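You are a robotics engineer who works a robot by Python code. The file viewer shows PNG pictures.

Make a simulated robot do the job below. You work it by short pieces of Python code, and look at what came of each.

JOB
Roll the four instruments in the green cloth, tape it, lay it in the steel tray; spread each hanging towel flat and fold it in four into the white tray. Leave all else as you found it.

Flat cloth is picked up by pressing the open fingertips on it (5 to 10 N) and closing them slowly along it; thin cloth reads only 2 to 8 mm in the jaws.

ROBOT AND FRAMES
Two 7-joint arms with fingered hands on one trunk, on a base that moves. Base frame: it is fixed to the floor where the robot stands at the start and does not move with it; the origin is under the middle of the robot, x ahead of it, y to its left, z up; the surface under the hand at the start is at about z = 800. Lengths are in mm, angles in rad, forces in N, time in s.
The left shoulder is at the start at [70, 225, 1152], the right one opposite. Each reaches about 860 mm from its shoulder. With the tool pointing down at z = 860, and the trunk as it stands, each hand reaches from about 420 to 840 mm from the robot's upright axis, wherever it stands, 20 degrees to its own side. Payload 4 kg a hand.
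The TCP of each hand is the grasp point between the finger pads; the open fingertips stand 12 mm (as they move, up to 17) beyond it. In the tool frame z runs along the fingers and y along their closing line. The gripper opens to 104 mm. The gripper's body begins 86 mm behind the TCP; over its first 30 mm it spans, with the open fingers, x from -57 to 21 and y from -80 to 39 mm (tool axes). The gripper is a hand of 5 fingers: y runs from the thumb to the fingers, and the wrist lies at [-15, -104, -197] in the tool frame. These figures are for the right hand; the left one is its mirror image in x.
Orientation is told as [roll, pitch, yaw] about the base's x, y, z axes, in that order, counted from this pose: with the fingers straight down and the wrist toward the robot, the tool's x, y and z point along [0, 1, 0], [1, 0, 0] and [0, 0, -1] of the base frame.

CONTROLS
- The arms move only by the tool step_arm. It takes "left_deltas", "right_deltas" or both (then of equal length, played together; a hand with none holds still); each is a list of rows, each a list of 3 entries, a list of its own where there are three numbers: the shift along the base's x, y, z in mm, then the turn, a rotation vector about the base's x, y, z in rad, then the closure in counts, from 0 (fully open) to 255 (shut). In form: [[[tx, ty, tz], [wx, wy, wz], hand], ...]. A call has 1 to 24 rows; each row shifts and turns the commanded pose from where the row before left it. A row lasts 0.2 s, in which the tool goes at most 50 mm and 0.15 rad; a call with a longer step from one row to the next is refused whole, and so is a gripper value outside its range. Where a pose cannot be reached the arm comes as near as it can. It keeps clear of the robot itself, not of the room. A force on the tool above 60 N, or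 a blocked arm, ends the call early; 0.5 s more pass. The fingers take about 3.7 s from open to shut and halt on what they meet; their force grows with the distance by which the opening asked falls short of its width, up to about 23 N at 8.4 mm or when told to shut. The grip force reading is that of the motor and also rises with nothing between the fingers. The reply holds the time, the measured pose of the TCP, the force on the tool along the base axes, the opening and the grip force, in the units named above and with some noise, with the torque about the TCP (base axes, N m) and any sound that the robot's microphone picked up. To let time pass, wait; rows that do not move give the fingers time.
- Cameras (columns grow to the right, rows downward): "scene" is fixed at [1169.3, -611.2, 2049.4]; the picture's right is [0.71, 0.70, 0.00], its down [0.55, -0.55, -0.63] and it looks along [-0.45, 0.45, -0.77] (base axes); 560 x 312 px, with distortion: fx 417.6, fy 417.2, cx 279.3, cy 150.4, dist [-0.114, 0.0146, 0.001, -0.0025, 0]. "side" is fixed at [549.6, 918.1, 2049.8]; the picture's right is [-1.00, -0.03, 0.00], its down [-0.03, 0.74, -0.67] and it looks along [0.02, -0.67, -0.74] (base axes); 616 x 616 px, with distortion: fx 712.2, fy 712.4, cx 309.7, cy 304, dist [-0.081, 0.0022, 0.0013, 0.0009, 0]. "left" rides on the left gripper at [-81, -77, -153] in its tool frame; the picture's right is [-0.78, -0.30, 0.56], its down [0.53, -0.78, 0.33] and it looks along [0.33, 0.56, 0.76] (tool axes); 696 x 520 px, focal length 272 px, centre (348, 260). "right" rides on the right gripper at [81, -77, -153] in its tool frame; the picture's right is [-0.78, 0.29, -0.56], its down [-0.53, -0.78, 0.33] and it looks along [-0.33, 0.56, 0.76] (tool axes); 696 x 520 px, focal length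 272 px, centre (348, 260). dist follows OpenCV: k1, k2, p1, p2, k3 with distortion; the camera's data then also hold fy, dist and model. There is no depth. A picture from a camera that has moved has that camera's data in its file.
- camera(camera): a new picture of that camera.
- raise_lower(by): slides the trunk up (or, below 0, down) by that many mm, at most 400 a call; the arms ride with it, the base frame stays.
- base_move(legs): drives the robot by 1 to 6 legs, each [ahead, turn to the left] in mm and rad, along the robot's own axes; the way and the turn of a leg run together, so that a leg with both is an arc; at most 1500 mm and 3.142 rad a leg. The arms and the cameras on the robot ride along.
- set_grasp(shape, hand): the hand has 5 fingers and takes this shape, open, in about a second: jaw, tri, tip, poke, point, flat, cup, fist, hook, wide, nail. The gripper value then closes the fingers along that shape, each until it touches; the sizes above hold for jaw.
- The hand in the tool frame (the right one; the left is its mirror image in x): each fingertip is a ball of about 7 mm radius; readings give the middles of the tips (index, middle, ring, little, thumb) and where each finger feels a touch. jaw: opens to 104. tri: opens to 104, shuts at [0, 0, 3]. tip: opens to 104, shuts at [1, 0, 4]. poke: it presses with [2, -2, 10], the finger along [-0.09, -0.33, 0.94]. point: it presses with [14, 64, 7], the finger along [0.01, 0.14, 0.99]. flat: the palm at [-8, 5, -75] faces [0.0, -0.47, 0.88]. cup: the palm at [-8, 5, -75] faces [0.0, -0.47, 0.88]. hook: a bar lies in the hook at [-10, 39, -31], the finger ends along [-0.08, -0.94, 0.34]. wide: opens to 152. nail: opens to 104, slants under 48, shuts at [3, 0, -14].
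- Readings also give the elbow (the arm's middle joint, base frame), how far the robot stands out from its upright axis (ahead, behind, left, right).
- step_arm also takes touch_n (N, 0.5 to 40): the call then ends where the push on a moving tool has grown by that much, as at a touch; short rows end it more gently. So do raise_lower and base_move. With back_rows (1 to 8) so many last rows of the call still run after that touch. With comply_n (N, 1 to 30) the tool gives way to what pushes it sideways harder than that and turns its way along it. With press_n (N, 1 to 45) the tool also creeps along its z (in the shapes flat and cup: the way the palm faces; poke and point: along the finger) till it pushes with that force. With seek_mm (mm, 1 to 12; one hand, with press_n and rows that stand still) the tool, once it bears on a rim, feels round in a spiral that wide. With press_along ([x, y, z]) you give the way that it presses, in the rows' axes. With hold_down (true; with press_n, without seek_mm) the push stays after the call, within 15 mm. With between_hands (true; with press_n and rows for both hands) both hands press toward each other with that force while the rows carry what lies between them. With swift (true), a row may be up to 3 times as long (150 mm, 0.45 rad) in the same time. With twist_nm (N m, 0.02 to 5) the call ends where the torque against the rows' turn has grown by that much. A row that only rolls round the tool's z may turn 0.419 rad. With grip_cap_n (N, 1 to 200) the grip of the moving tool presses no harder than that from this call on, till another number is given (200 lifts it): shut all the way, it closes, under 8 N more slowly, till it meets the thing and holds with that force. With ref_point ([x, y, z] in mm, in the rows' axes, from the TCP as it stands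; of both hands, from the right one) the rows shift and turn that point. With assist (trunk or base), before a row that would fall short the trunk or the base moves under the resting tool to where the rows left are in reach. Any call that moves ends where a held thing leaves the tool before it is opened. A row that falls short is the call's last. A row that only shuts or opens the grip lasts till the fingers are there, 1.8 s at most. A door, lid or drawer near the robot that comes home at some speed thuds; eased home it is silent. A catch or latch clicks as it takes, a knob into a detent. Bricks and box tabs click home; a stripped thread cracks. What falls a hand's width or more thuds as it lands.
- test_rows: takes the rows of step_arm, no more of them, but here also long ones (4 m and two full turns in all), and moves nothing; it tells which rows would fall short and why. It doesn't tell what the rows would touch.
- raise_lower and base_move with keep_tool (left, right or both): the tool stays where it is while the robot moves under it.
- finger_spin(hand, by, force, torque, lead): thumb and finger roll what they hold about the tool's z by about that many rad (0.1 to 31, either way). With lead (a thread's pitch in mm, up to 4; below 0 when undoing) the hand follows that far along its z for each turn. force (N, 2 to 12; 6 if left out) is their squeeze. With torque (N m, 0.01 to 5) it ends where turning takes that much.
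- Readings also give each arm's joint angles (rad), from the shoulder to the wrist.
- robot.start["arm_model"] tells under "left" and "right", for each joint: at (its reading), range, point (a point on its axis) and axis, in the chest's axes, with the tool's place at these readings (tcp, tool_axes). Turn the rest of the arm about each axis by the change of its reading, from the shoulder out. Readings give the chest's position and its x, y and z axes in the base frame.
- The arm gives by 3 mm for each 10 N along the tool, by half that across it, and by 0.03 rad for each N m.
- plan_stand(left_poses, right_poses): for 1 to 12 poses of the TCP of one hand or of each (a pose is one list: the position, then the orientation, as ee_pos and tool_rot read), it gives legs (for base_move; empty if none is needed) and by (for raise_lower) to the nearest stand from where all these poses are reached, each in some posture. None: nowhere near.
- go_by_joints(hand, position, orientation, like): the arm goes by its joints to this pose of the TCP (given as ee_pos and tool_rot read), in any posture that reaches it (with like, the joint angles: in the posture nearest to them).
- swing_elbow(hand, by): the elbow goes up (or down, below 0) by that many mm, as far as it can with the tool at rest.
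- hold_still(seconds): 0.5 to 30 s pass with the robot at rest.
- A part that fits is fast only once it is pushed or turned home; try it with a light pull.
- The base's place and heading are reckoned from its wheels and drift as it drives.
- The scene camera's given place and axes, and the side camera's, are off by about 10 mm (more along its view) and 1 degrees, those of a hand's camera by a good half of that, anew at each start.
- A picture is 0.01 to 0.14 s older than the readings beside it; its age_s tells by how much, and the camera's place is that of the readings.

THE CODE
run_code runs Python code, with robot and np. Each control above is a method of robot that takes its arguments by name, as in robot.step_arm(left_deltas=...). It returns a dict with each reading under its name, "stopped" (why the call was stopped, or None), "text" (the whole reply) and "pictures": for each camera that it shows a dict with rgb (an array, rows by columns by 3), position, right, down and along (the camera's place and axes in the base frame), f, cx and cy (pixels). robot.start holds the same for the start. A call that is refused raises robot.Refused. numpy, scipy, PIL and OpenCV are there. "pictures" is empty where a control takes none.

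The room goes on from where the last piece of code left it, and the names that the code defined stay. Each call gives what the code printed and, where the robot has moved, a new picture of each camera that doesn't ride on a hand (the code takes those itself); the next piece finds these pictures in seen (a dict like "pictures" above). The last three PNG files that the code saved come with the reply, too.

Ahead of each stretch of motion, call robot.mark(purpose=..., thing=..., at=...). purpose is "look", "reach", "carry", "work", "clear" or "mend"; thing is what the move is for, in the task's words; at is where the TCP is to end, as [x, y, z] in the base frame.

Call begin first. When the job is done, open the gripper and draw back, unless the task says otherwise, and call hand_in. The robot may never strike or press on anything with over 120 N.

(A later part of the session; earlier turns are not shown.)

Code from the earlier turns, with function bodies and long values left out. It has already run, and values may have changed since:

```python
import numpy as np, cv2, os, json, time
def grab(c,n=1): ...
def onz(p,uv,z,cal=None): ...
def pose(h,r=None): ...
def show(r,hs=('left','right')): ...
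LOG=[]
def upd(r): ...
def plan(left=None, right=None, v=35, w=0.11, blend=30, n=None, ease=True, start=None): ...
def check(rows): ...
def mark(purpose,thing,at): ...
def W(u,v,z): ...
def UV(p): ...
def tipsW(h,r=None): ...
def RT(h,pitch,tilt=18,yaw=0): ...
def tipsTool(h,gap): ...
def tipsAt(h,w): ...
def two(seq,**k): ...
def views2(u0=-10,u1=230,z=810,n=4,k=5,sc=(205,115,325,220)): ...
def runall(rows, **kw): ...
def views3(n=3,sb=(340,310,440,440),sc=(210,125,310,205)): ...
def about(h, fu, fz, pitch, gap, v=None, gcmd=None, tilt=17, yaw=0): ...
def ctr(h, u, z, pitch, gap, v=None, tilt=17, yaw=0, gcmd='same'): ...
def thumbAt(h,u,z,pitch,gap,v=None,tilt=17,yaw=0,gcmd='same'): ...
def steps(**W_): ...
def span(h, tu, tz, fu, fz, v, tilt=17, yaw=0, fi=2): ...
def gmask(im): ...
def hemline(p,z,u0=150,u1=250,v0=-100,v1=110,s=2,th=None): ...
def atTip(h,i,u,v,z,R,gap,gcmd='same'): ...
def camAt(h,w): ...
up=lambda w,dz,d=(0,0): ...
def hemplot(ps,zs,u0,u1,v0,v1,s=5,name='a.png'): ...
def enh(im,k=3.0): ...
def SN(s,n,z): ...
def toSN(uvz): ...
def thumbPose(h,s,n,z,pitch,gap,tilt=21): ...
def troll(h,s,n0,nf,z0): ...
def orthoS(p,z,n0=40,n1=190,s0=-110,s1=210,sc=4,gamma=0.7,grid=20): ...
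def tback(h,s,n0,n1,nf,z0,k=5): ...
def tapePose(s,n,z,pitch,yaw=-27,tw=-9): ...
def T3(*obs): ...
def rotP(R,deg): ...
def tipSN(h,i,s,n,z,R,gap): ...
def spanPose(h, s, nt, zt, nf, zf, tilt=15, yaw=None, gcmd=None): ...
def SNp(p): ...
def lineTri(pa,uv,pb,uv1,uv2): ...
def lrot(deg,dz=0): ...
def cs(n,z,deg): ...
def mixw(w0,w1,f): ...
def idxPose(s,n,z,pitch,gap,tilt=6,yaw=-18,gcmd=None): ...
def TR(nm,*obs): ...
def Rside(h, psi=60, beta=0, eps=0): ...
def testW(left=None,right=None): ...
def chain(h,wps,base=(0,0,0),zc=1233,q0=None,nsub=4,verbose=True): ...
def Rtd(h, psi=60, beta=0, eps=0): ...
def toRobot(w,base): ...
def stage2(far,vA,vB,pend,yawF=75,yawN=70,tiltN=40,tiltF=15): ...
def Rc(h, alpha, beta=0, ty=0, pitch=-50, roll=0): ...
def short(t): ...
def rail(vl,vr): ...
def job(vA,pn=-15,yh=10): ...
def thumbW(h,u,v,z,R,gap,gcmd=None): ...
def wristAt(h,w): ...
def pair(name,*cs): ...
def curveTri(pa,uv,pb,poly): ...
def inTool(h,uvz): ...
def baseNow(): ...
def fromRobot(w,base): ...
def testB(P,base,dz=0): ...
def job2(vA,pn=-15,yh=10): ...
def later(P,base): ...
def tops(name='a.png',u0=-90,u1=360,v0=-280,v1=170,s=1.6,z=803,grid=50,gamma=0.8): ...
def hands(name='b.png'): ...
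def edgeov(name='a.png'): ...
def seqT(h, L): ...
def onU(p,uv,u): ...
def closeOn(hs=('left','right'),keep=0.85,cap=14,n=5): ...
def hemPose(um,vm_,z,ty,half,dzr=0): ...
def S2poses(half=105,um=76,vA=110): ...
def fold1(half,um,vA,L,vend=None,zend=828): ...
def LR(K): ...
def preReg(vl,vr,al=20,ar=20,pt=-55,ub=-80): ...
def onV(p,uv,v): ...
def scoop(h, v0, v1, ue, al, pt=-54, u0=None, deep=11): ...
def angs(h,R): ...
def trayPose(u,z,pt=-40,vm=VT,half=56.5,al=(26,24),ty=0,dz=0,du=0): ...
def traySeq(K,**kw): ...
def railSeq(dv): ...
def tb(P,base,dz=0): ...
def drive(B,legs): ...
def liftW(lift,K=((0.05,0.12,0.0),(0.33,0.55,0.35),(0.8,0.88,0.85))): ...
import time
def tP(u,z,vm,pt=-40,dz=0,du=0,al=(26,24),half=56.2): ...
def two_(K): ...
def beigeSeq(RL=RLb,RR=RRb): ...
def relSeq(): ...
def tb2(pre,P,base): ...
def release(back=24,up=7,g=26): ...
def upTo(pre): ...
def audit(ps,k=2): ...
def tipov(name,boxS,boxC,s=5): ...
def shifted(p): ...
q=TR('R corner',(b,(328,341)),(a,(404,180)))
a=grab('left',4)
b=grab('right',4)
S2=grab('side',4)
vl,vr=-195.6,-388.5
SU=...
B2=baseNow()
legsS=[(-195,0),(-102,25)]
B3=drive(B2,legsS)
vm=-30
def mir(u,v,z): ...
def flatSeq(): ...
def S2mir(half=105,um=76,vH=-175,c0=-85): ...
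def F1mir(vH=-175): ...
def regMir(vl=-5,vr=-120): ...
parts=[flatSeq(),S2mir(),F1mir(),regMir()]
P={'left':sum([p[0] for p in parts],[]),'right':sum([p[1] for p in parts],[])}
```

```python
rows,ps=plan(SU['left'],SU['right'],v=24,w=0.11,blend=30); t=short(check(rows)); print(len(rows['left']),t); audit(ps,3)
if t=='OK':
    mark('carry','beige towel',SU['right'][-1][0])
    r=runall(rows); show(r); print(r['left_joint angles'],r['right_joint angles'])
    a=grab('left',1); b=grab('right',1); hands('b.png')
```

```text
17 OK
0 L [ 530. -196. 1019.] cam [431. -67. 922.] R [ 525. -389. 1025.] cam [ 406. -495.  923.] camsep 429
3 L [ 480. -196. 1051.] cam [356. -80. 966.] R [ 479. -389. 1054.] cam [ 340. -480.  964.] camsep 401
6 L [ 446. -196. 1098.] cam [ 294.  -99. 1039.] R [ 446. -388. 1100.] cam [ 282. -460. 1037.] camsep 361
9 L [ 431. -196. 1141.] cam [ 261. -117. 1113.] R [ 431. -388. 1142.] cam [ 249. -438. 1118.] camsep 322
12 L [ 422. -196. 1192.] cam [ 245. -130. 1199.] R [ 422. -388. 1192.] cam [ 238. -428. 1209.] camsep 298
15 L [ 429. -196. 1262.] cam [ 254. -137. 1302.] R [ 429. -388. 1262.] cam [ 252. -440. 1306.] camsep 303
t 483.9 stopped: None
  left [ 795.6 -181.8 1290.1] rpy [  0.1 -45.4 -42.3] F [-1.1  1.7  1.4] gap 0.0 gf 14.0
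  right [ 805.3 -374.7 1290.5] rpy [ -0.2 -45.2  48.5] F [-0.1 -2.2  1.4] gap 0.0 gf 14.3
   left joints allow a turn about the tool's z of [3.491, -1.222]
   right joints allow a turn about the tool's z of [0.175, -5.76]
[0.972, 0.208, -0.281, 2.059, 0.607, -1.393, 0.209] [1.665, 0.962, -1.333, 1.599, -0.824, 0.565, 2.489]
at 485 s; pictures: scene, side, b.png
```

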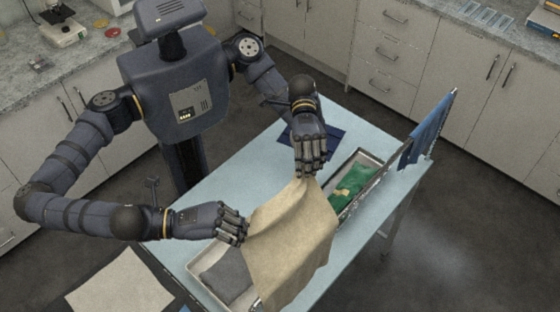

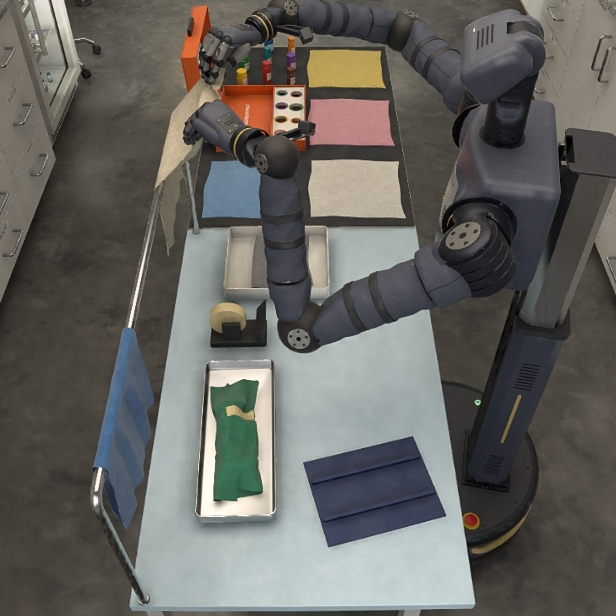

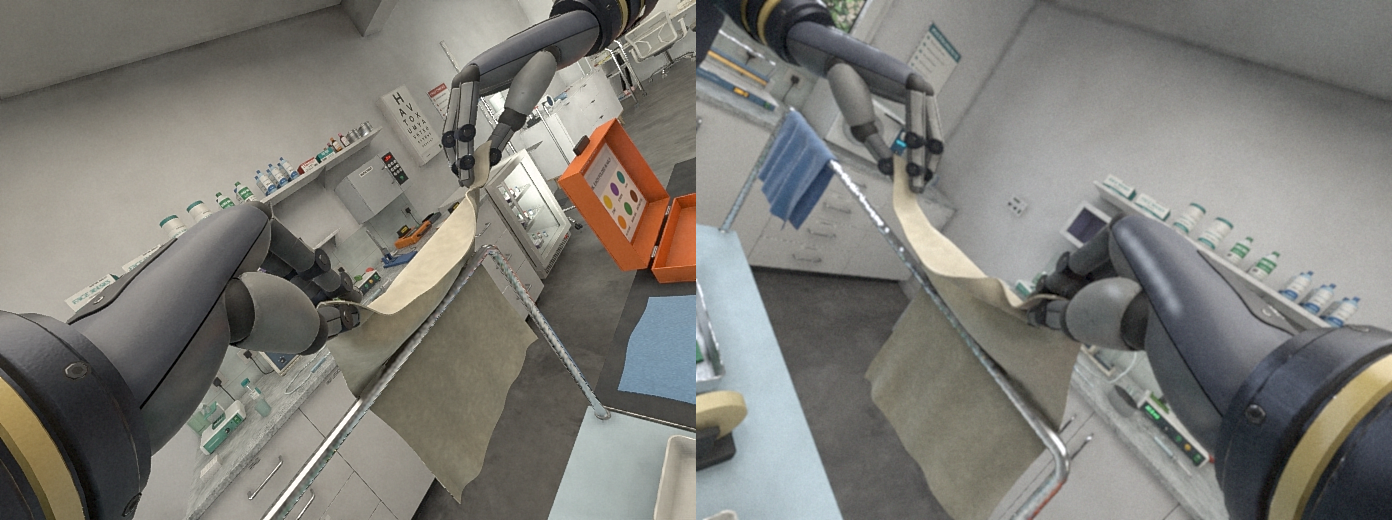

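```python
legsS=[(-195,0),(-102,20)]; B3=drive(B2,legsS); print(np.array(B3))
t=tb2({'left':[],'right':[]},P,B3); print(t)
if t=='OK':
    r=upd(robot.base_move(legs=[[s,float(np.radians(x))] for s,x in legsS])); show(r); print(baseNow(),UV(pose('left')[0]),UV(pose('right')[0]))
    a=grab('left',1); b=grab('right',1); hands('b.png')
```

```text
[ -82.5 -116.1   11. ]
OK
t 491.7 stopped: None
  left [ 480.2   51.4 1290. ] rpy [  0.1 -45.4 -22.1] F [-1.3  1.2  0.9] gap 0.0 gf 14.0
  right [ 556.2 -125.8 1290. ] rpy [  0.1 -44.9  68.3] F [1.3 1.2 1.1] gap 0.0 gf 14.1
(-80.4, -115.4, np.float64(11.19757032689454)) [ 130.1   53.9 1290. ] [ 196.4 -127.2 1290. ]
at 493 s; pictures: scene, side, b.png
```

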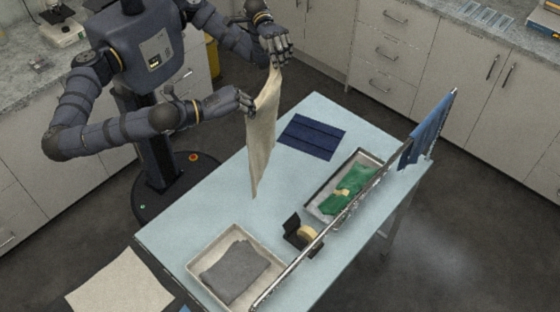

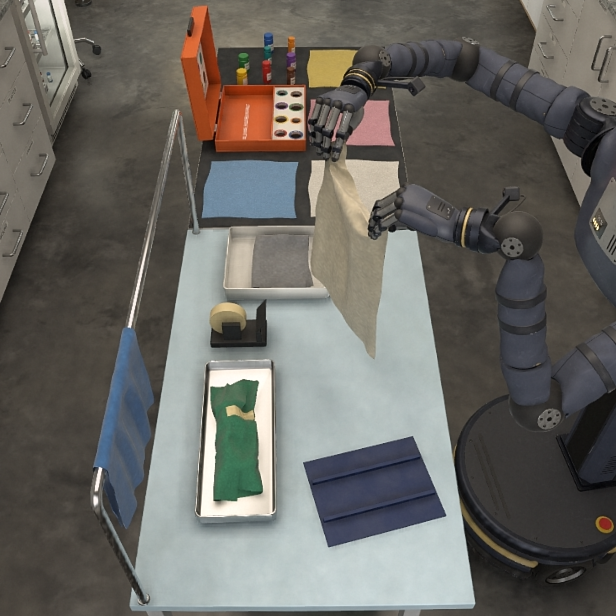

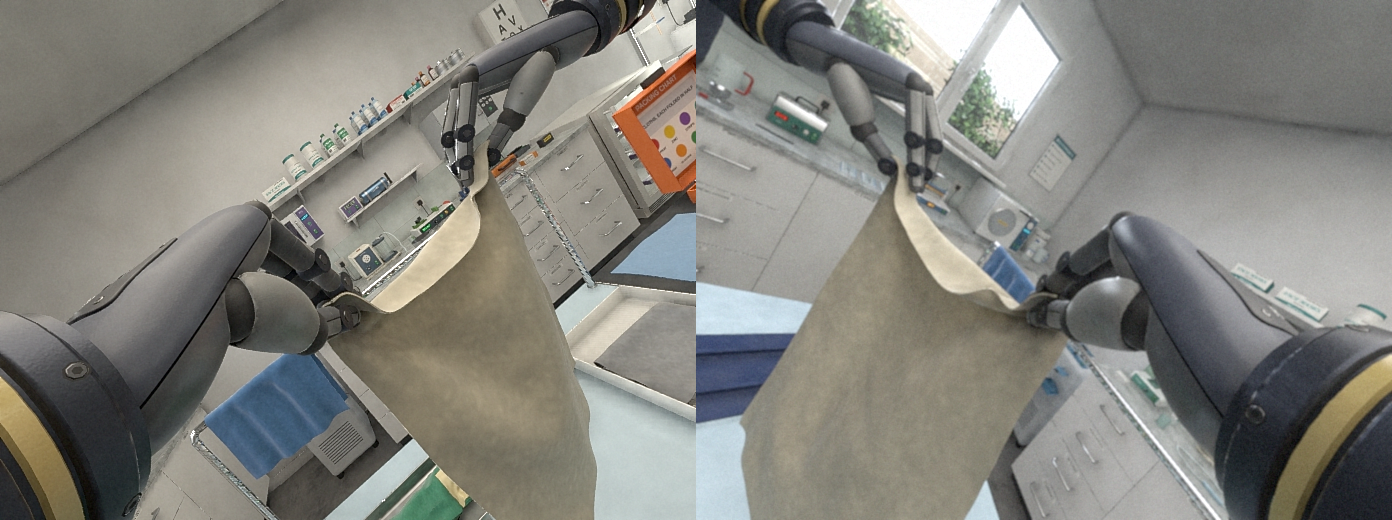

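```python
time.sleep(1)
S2=grab('side',3); C2=grab('scene',3)
pair('a.png',(S2,290,130,420,380,4,10,0.8),(C2,220,40,310,210,6,10,0.8))
pair('b.png',(a,300,120,540,360,3.6,20,0.8),(b,160,130,400,370,3.6,20,0.8))
```

```text
at 496 s; pictures: a.png, b.png
```

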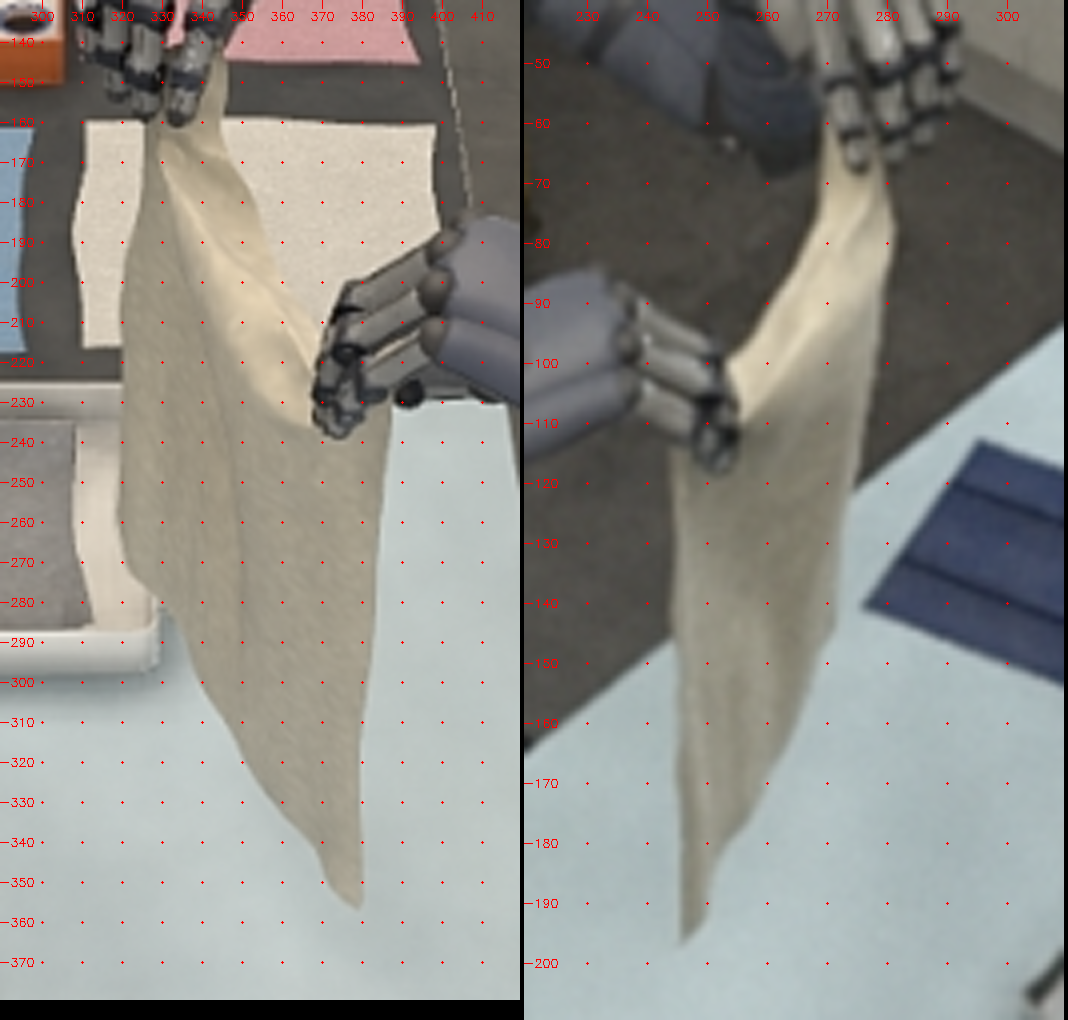

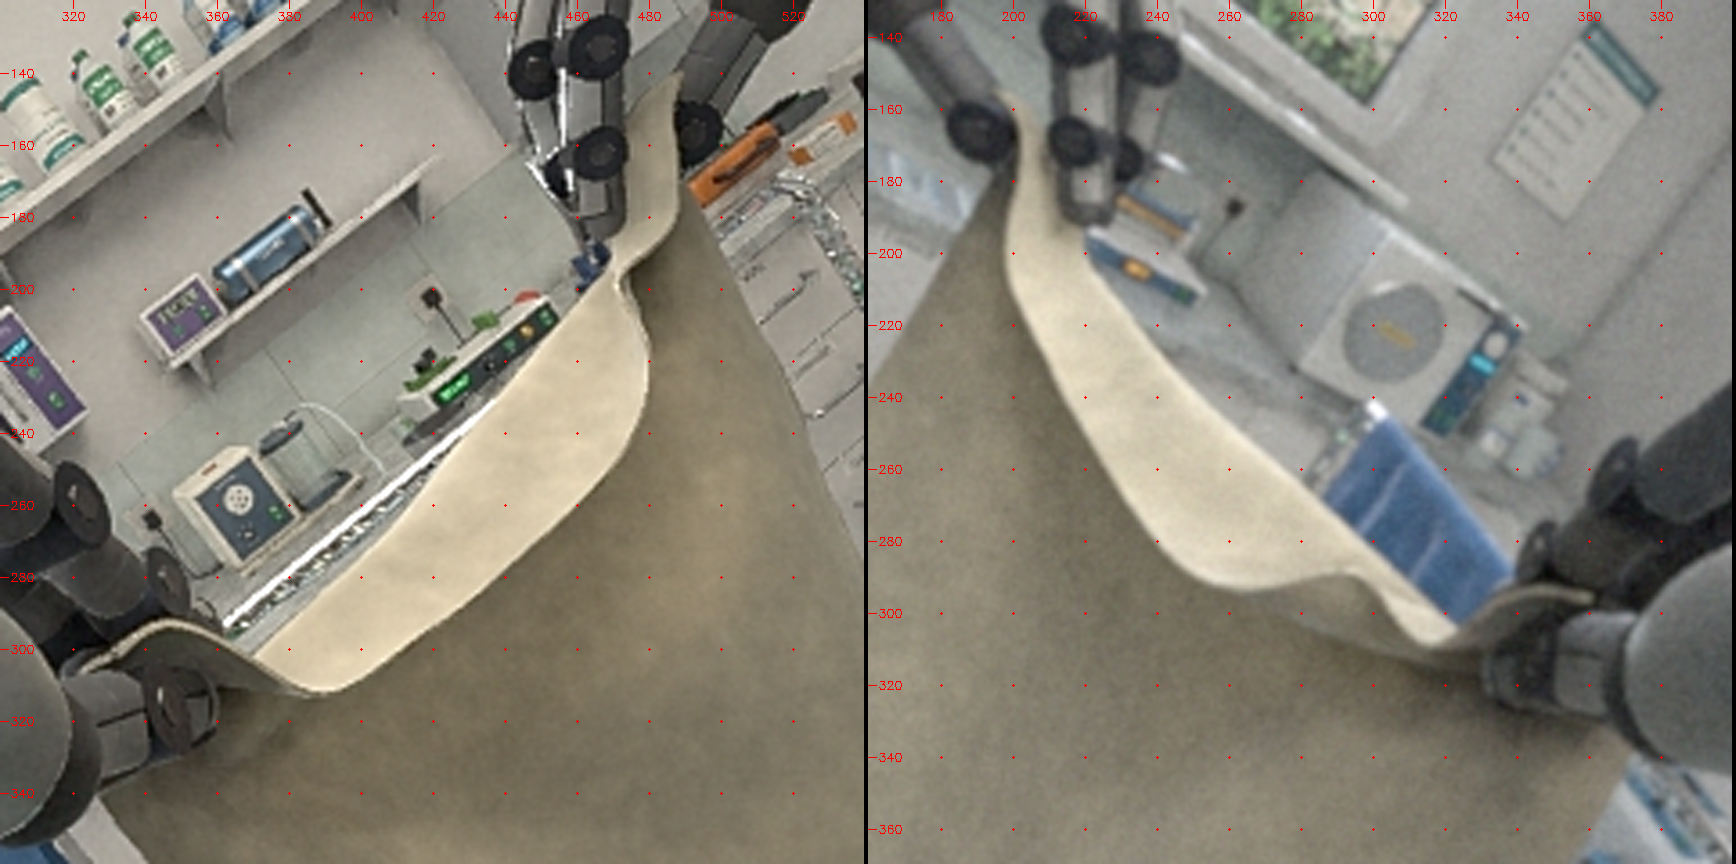

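```python
fR=TR('foot R',(S2,(321,272)),(C2,(245.7,197)))
fL=TR('foot L',(S2,(379,357)),(C2,(271.5,144.5)))
print(np.linalg.norm(fR-fL),(fR+fL)/2,(UV(pose('left')[0])+UV(pose('right')[0]))/2)
tipov('b.png',(300,120,420,260),(220,40,310,130),7)
```

```text
foot R [ 215.1 -181.9  944.1] [ 0.8 -0.4  1.1  0.6]
foot L [107.4  42.  928.5] [-0.8  0.4 -1.4 -0.8]
248.93523495616674 [161.2 -69.9 936.3] [ 163.2  -36.6 1290. ]
at 496 s; pictures: b.png
```

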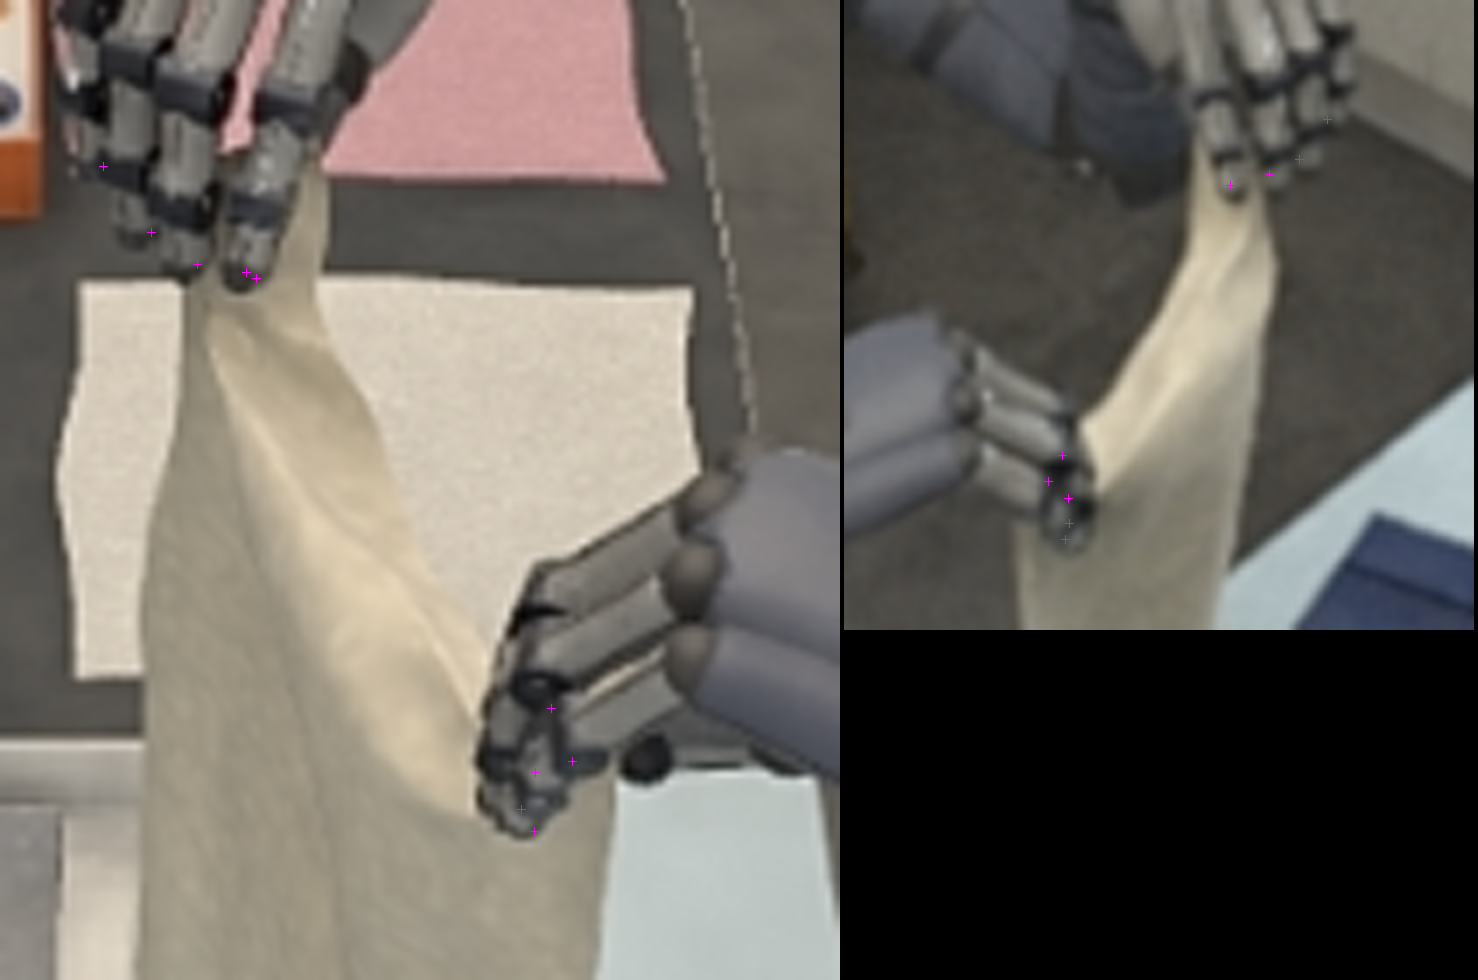

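```python
Hl=[(W(303,14,1197),Rc('left',48,8))]; Hr=[(W(303,-188,1185),Rc('right',48,8))]
rows,ps=plan(Hl,Hr,v=20,w=0.08); t=short(check(rows)); print(len(rows['left']),t)
if t=='OK':
    mark('carry','beige towel',Hr[-1][0])
    r=runall(rows); show(r); time.sleep(2.3)
    S2=grab('side',1); C2=grab('scene',1); time.sleep(0.3); S3=grab('side',1); C3=grab('scene',1)
    a=grab('left',1); b=grab('right',1); hands('b.png')
    pair('a.png',(S2,230,160,340,400,4,10,0.8),(S3,230,160,340,400,4,10,0.8),(C2,230,70,350,250,5,10,0.8))
```

```text
12 OK
t 499.0 stopped: None
  left [ 654.7   21.5 1196.5] rpy [ -8.4 -44.5 -38.7] F [-1.4  1.2  1.1] gap 0.0 gf 14.2
  right [ 665.6 -179.6 1184.7] rpy [  7.8 -44.4  45.5] F [ 0.8 -0.5  3. ] gap 0.0 gf 14.2
   left joints allow a turn about the tool's z of [0.524, -2.443]
   right joints allow a turn about the tool's z of [0.175, -1.222]
at 500 s; pictures: scene, side, b.png, a.png
```

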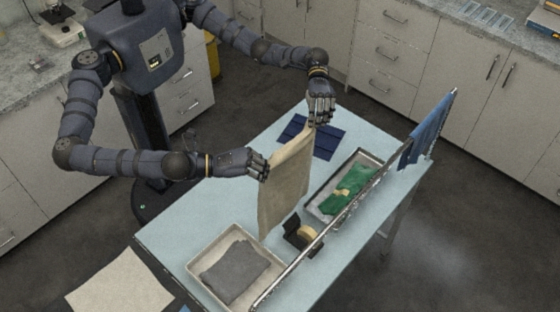

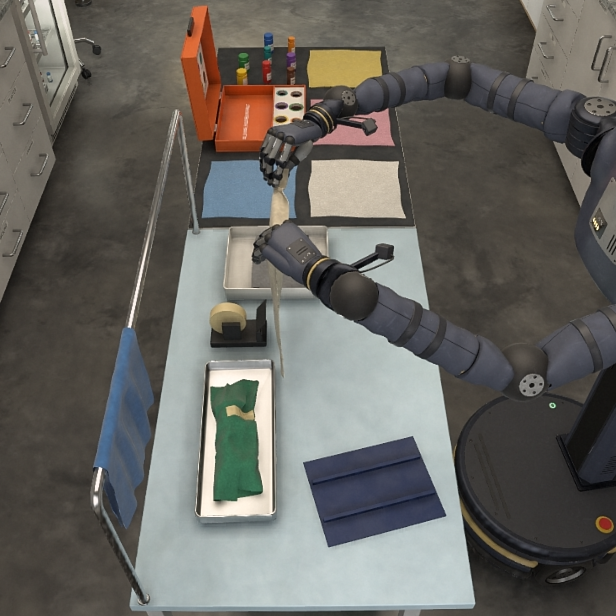

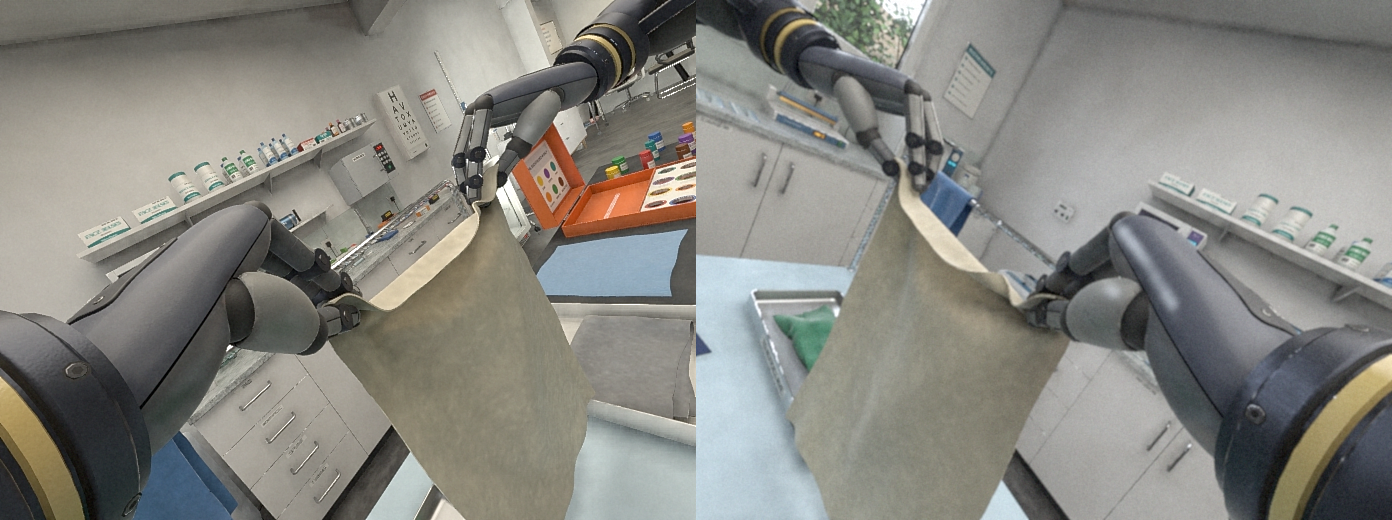

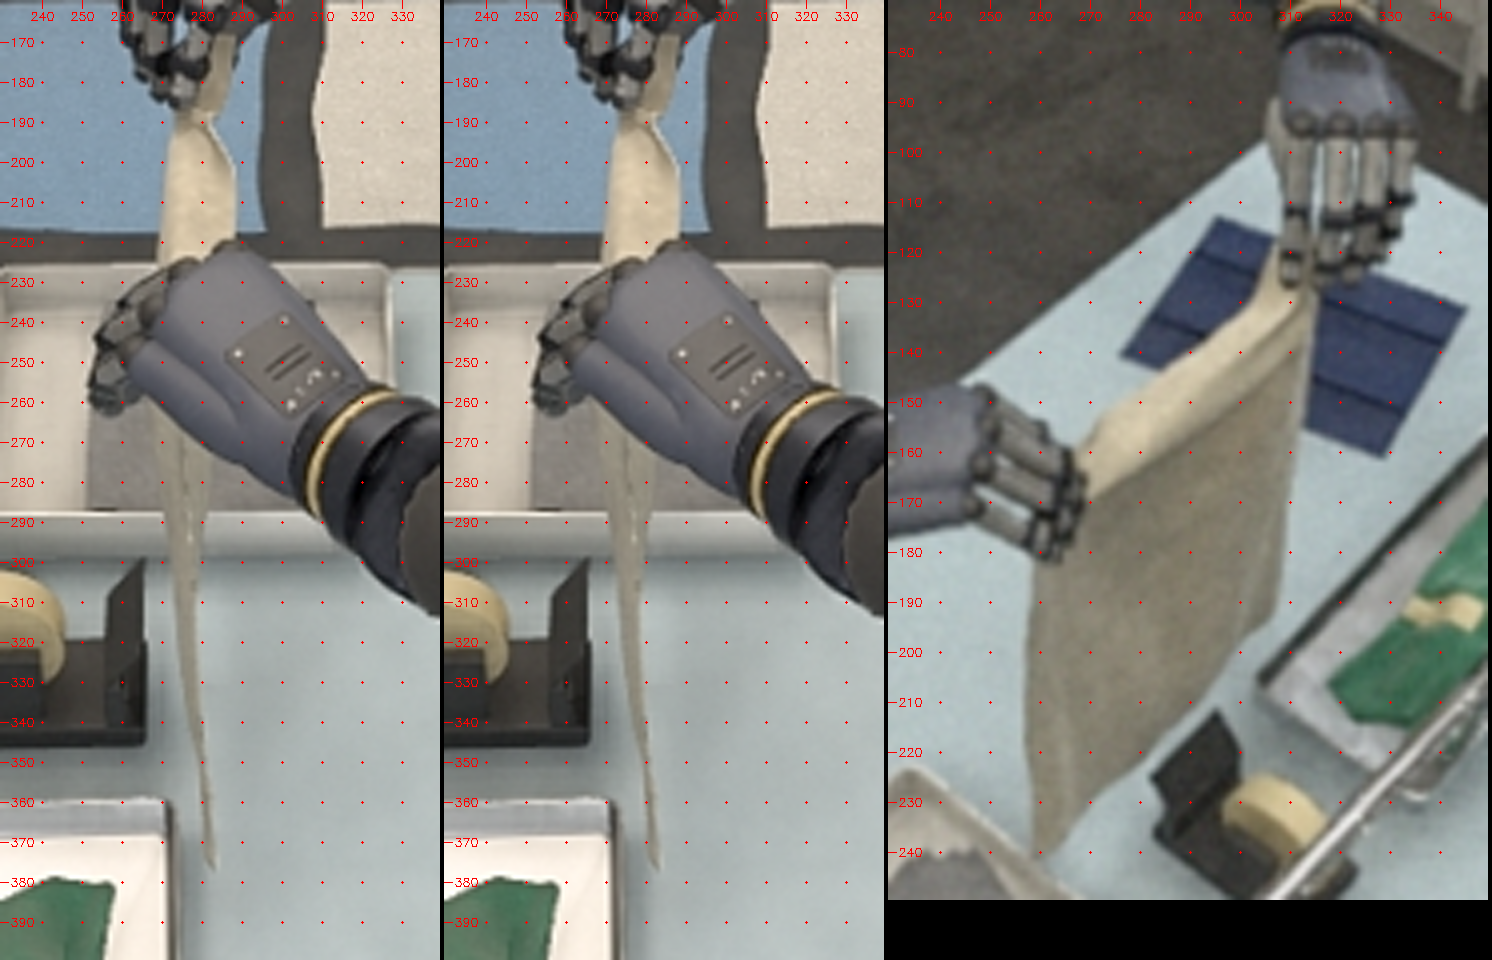

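```python
fL=TR('foot L',(S2,(282.5,377.5)),(C2,(307,192)))
fR=TR('foot R',(a,(590,399)),(C2,(260,242.5)))
print(np.linalg.norm(fR-fL))
TR('foot L b',(S2,(282.5,377.5)),(C2,(307,192)),(b,(90,415)))
pair('b.png',(a,500,330,660,520,4.5,10,0.8),(b,60,350,200,520,4.5,10,0.8))
```

```text
foot L [300.2  21.8 835.7] [-0.  0. -0. -0.]
foot R [ 316.3 -230.9  840.5] [ 0.2 -0.1  0.5  0.1]
253.2799925919924
foot L b [297.9  30.  845.3] [ 0.9  0.5  1.1 -3.4  1.1  1.2]
at 500 s; pictures: b.png
```

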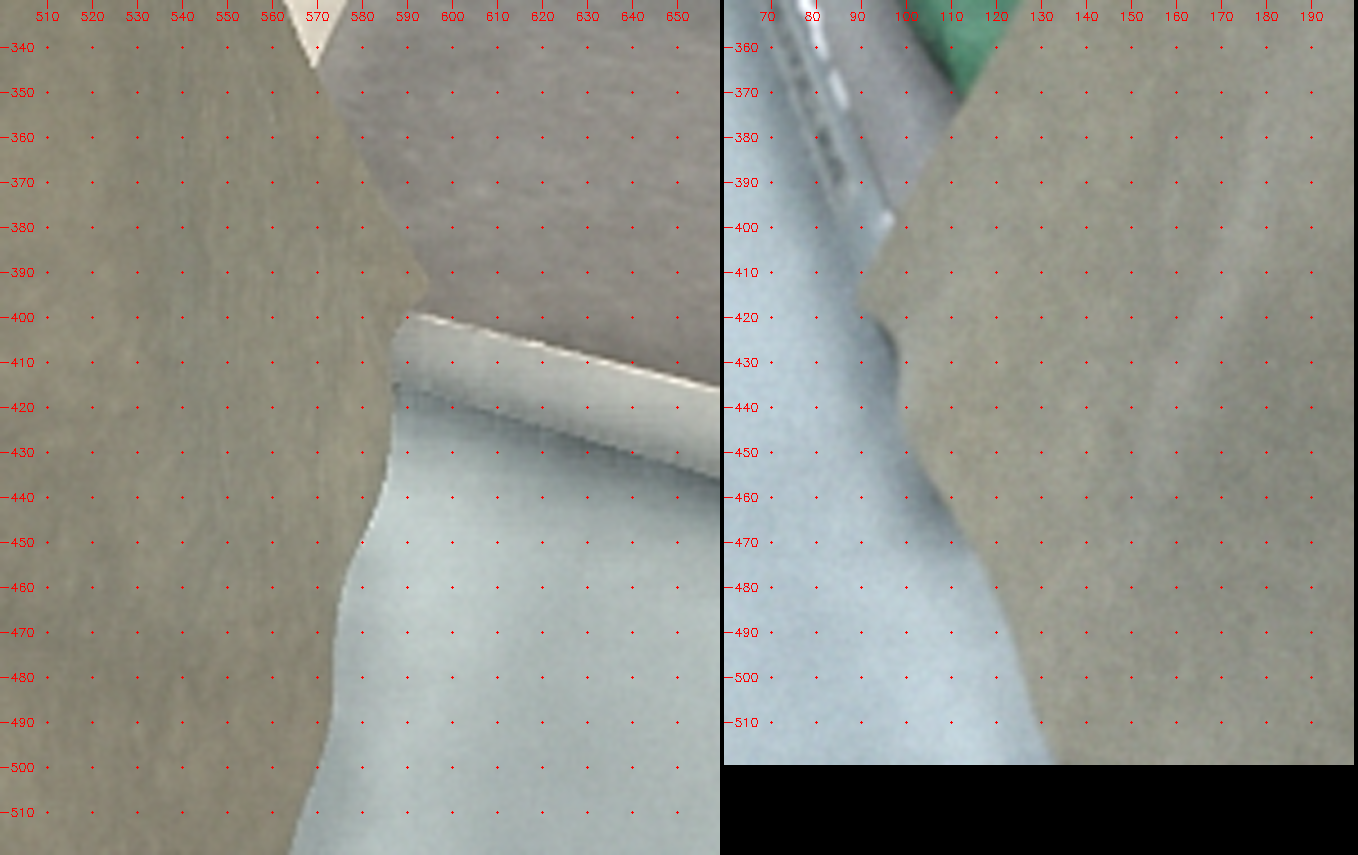

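```python
def cat(*rs): return {h:sum([r[h] for r in rs],[]) for h in rs[0]}
def multi(parts,blend=10):
    # parts: [(Lw,Rw,v)], joined without stopping
    st={h:pose(h) for h in ('left','right')}; out=[]; allp={'left':[],'right':[]}
    for i,(Lw,Rw,v) in enumerate(parts):
        rows,ps=plan(Lw,Rw,v=v,blend=blend,ease=False,start=st); out.append(rows)
        st={'left':Lw[-1][:2],'right':Rw[-1][:2]}
        for h in allp: allp[h]+=ps[h]
    return cat(*out),allp
def lay(KL,KR):
    return [(W(u,v,z),Rc('left',al,be)) for u,v,z,al,be in KL],[(W(u,v,z),Rc('right',al,be)) for u,v,z,al,be in KR]
A1=lay([(310,24,1178,48,8),(311,25,1160,48,8),(295,25,1152,48,8),(259,24,1122,49,7)],[(306,-178,1162,48,8),(307,-177,1144,48,8),(291,-177,1136,48,8),(257,-178,1108,48,7)])
A2=lay([(130,20,1002,53,4),(8,16,888,56,0)],[(137,-182,995,46,4),(22,-186,885,44,0)])
A3=lay([(-27,15,850,57,0),(-47,15,824,58,0)],[(-12,-187,849,43,0),(-32,-187,824,42,0)])
rows,ps=multi([A1+(11,),A2+(23,),A3+(12,)]); t=short(check(rows)); print(len(rows['left']),t)
if t=='OK':
    mark('work','beige towel',A3[1][-1][0])
    r=runall(rows); show(r); print(r['left_joint angles'],r['right_joint angles'])
    a=grab('left',2); b=grab('right',2); hands('b.png')
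    S2=grab('side',3); C2=grab('scene',3); tops('a.png')
```

```text
33 OK
t 507.7 stopped: None
  left [305.2   3.1 823.8] rpy [  0.5 -50.  -55.1] F [-1.1  0.5  2.1] gap 0.0 gf 14.2
  right [ 331.5 -198.2  823.8] rpy [  0.7 -50.1  44.7] F [0.8 0.7 2.2] gap 0.0 gf 14.1
   left joints allow a turn about the tool's z of [4.712, -0.698]
   right joints allow a turn about the tool's z of [1.92, -3.665]
[-0.19, 0.312, -0.23, 1.728, 1.843, -0.881, -1.669] [-0.56, 0.258, 0.031, 1.922, -1.075, 0.552, 1.251]
at 508 s; pictures: scene, side, b.png, a.png
```

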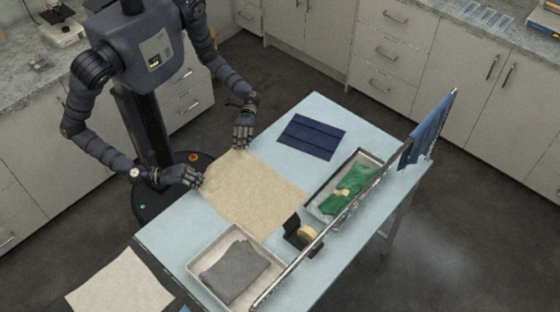

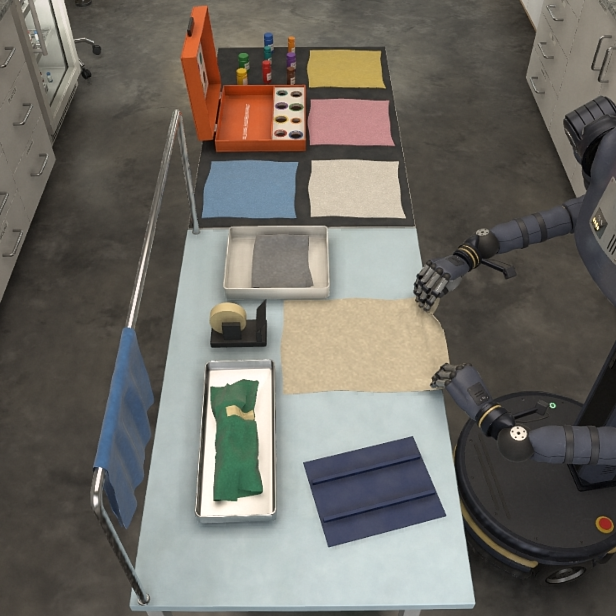

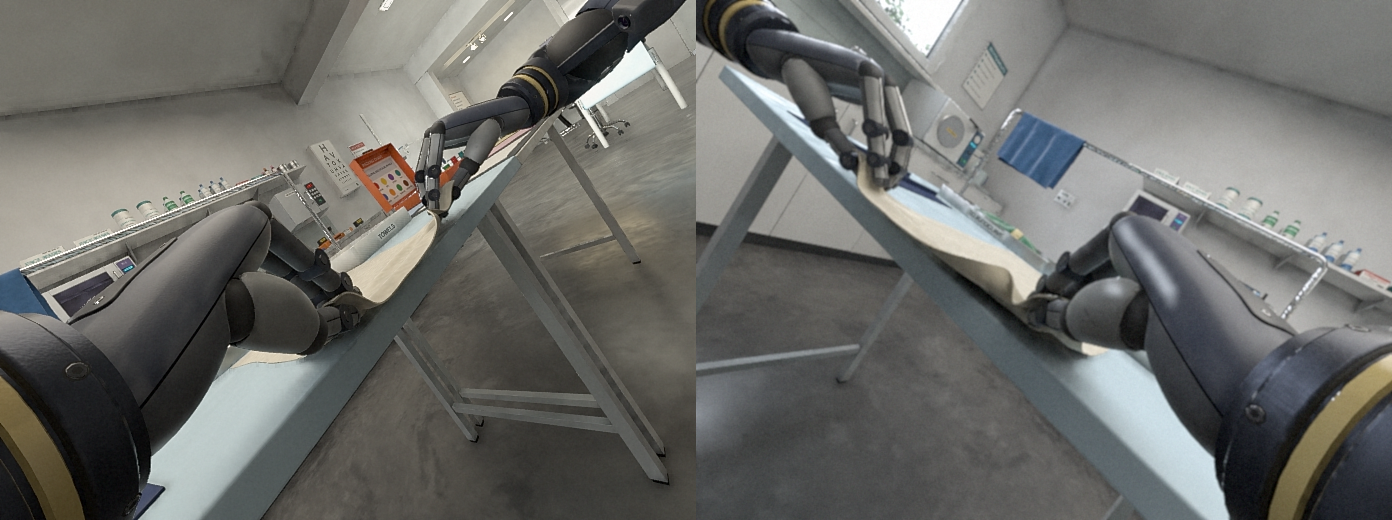

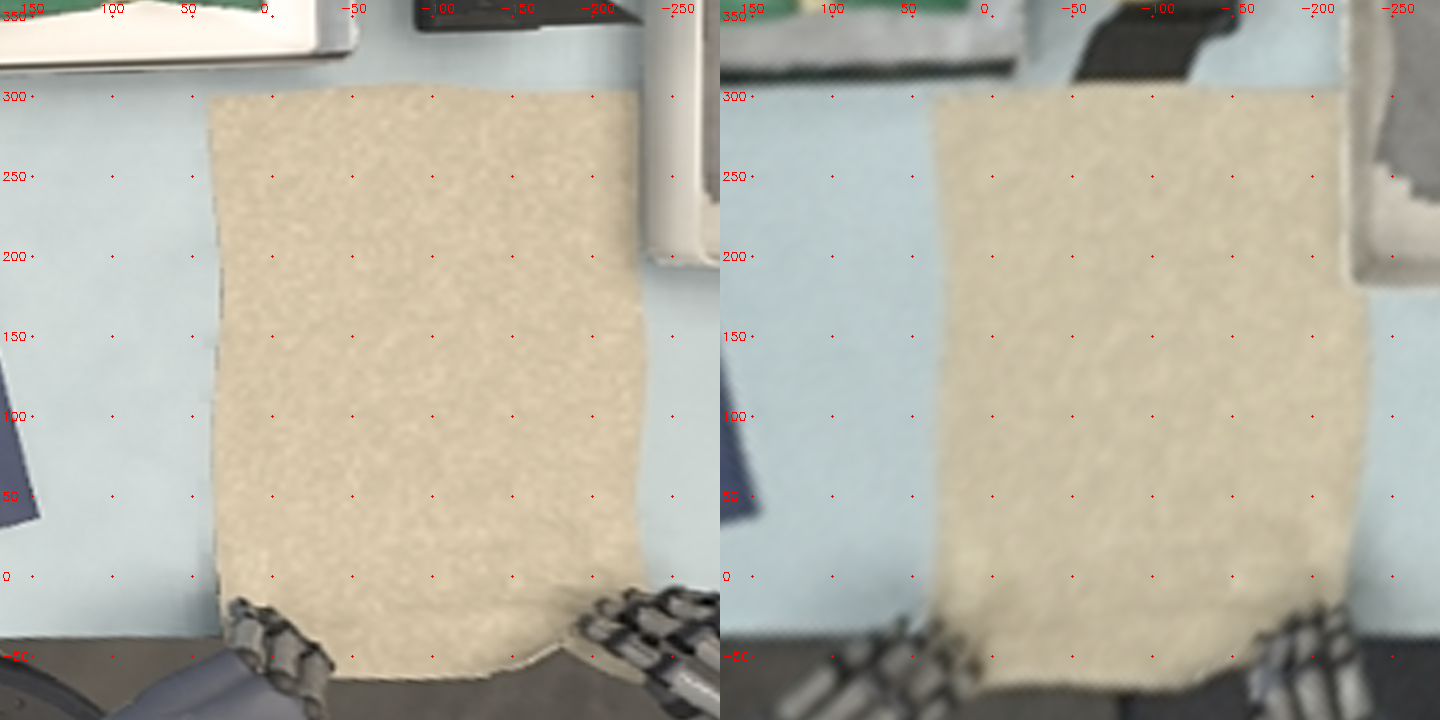

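```python
a=grab('left',4); b=grab('right',4)
pair('a.png',(b,130,120,440,380,3.3,20,0.8),(a,390,130,490,250,7,10,0.8))
pair('b.png',(S2,400,280,460,340,10,10,0.8),(a,230,230,450,400,4.5,10,0.8))
print('edge by left cam',UV(onz(a,[(200,478),(290,386),(430,258),(470,213)],800)).round(0))
print('edge by right cam',UV(onz(b,[(100,138),(210,233),(300,308),(430,412),(500,470)],800)).round(0))
print(tipsW('left').round(0),tipsW('right').round(0))
```

```text
edge by left cam [[  -7.  130.  800.]
 [ -12.   65.  800.]
 [ -55.  -85.  800.]
 [ -59. -185.  800.]]
edge by right cam [[ -51.  165.  800.]
 [ -30.  -35.  800.]
 [ -13. -147.  800.]
 [  14. -272.  800.]
 [  22. -328.  800.]]
[[-50.   6. 824.]
 [-36.  19. 821.]
 [-25.  29. 823.]
 [-16.  45. 833.]
 [-48.  17. 817.]] [[ -29. -177.  827.]
 [ -20. -193.  822.]
 [ -14. -207.  824.]
 [  -9. -226.  833.]
 [ -32. -185.  820.]]
at 508 s; pictures: a.png, b.png
```

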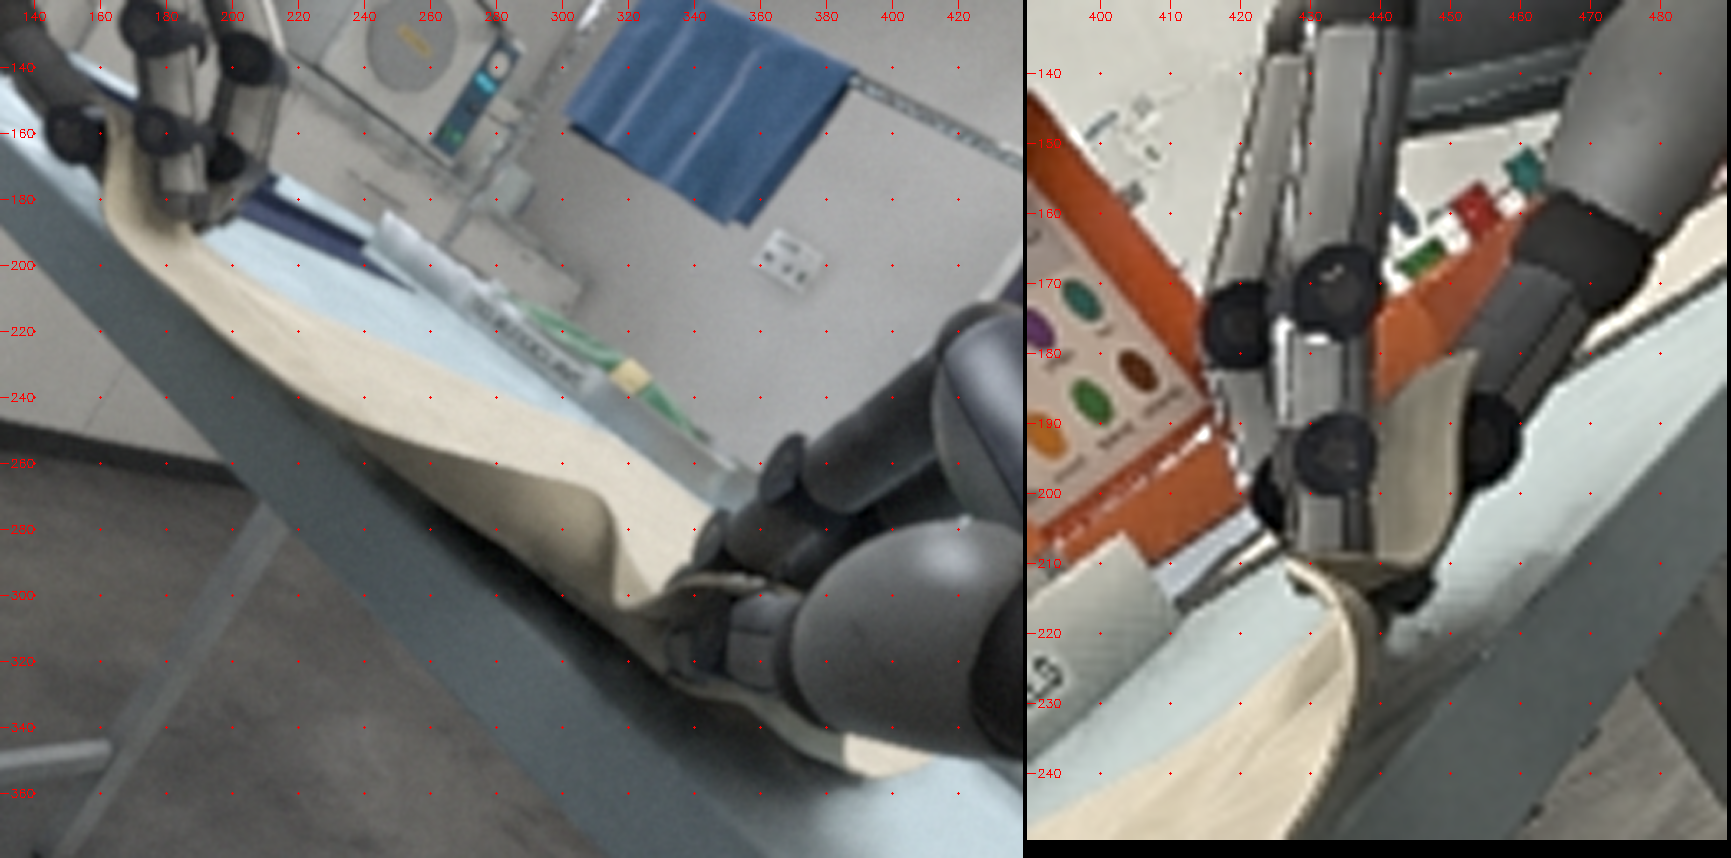

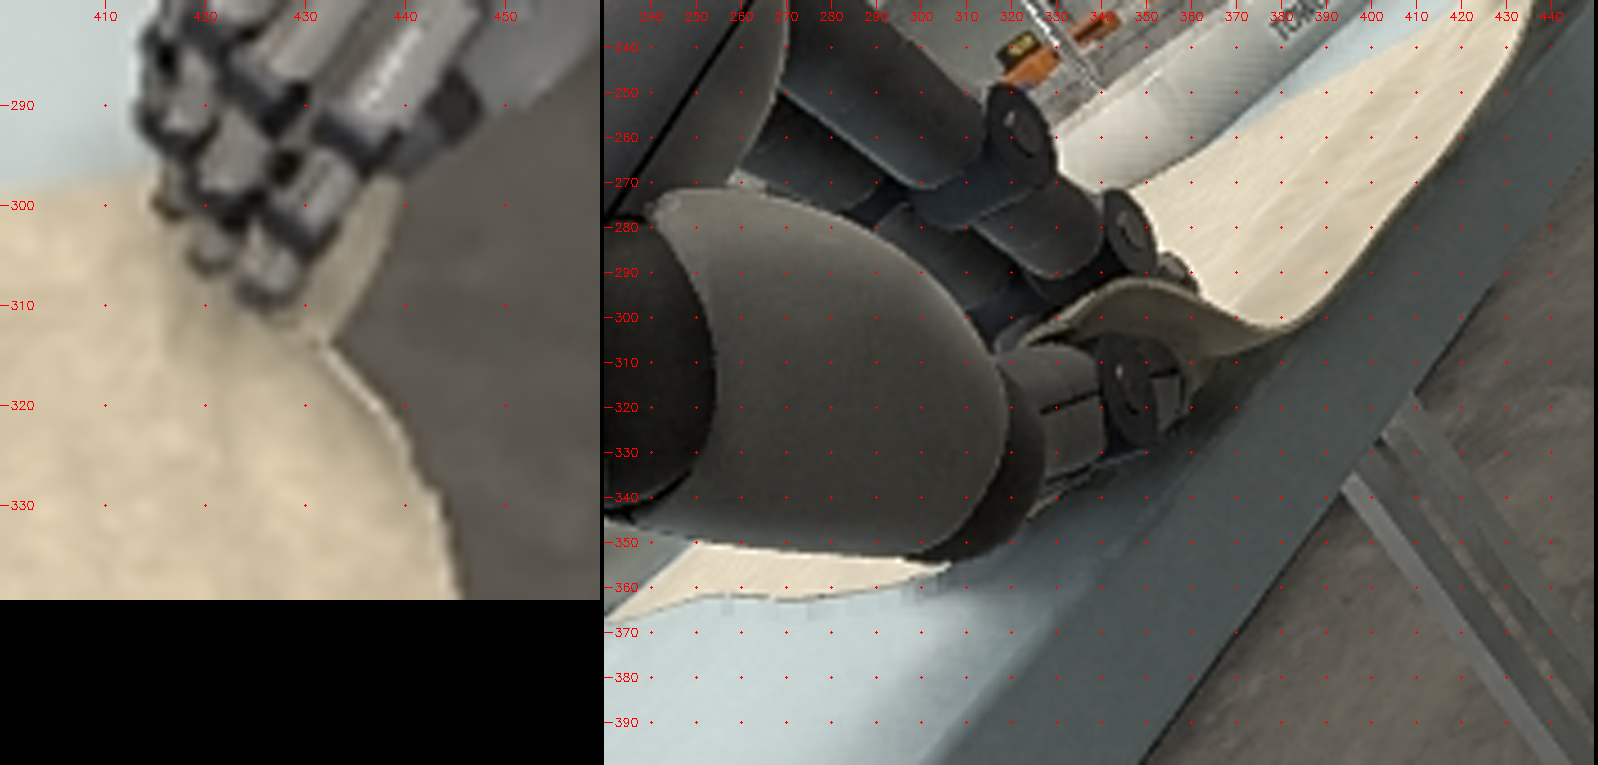

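```python
S2=grab('side',6); C2=grab('scene',6)
tipov('a.png',(405,270,475,400),(180,120,270,200),8)
for i in (155,158): print(LOG[i]['left_tool_rot'])
```

```text
[0.005, -0.942, -0.443]
[0.005, -0.944, -0.435]
at 508 s; pictures: a.png
```

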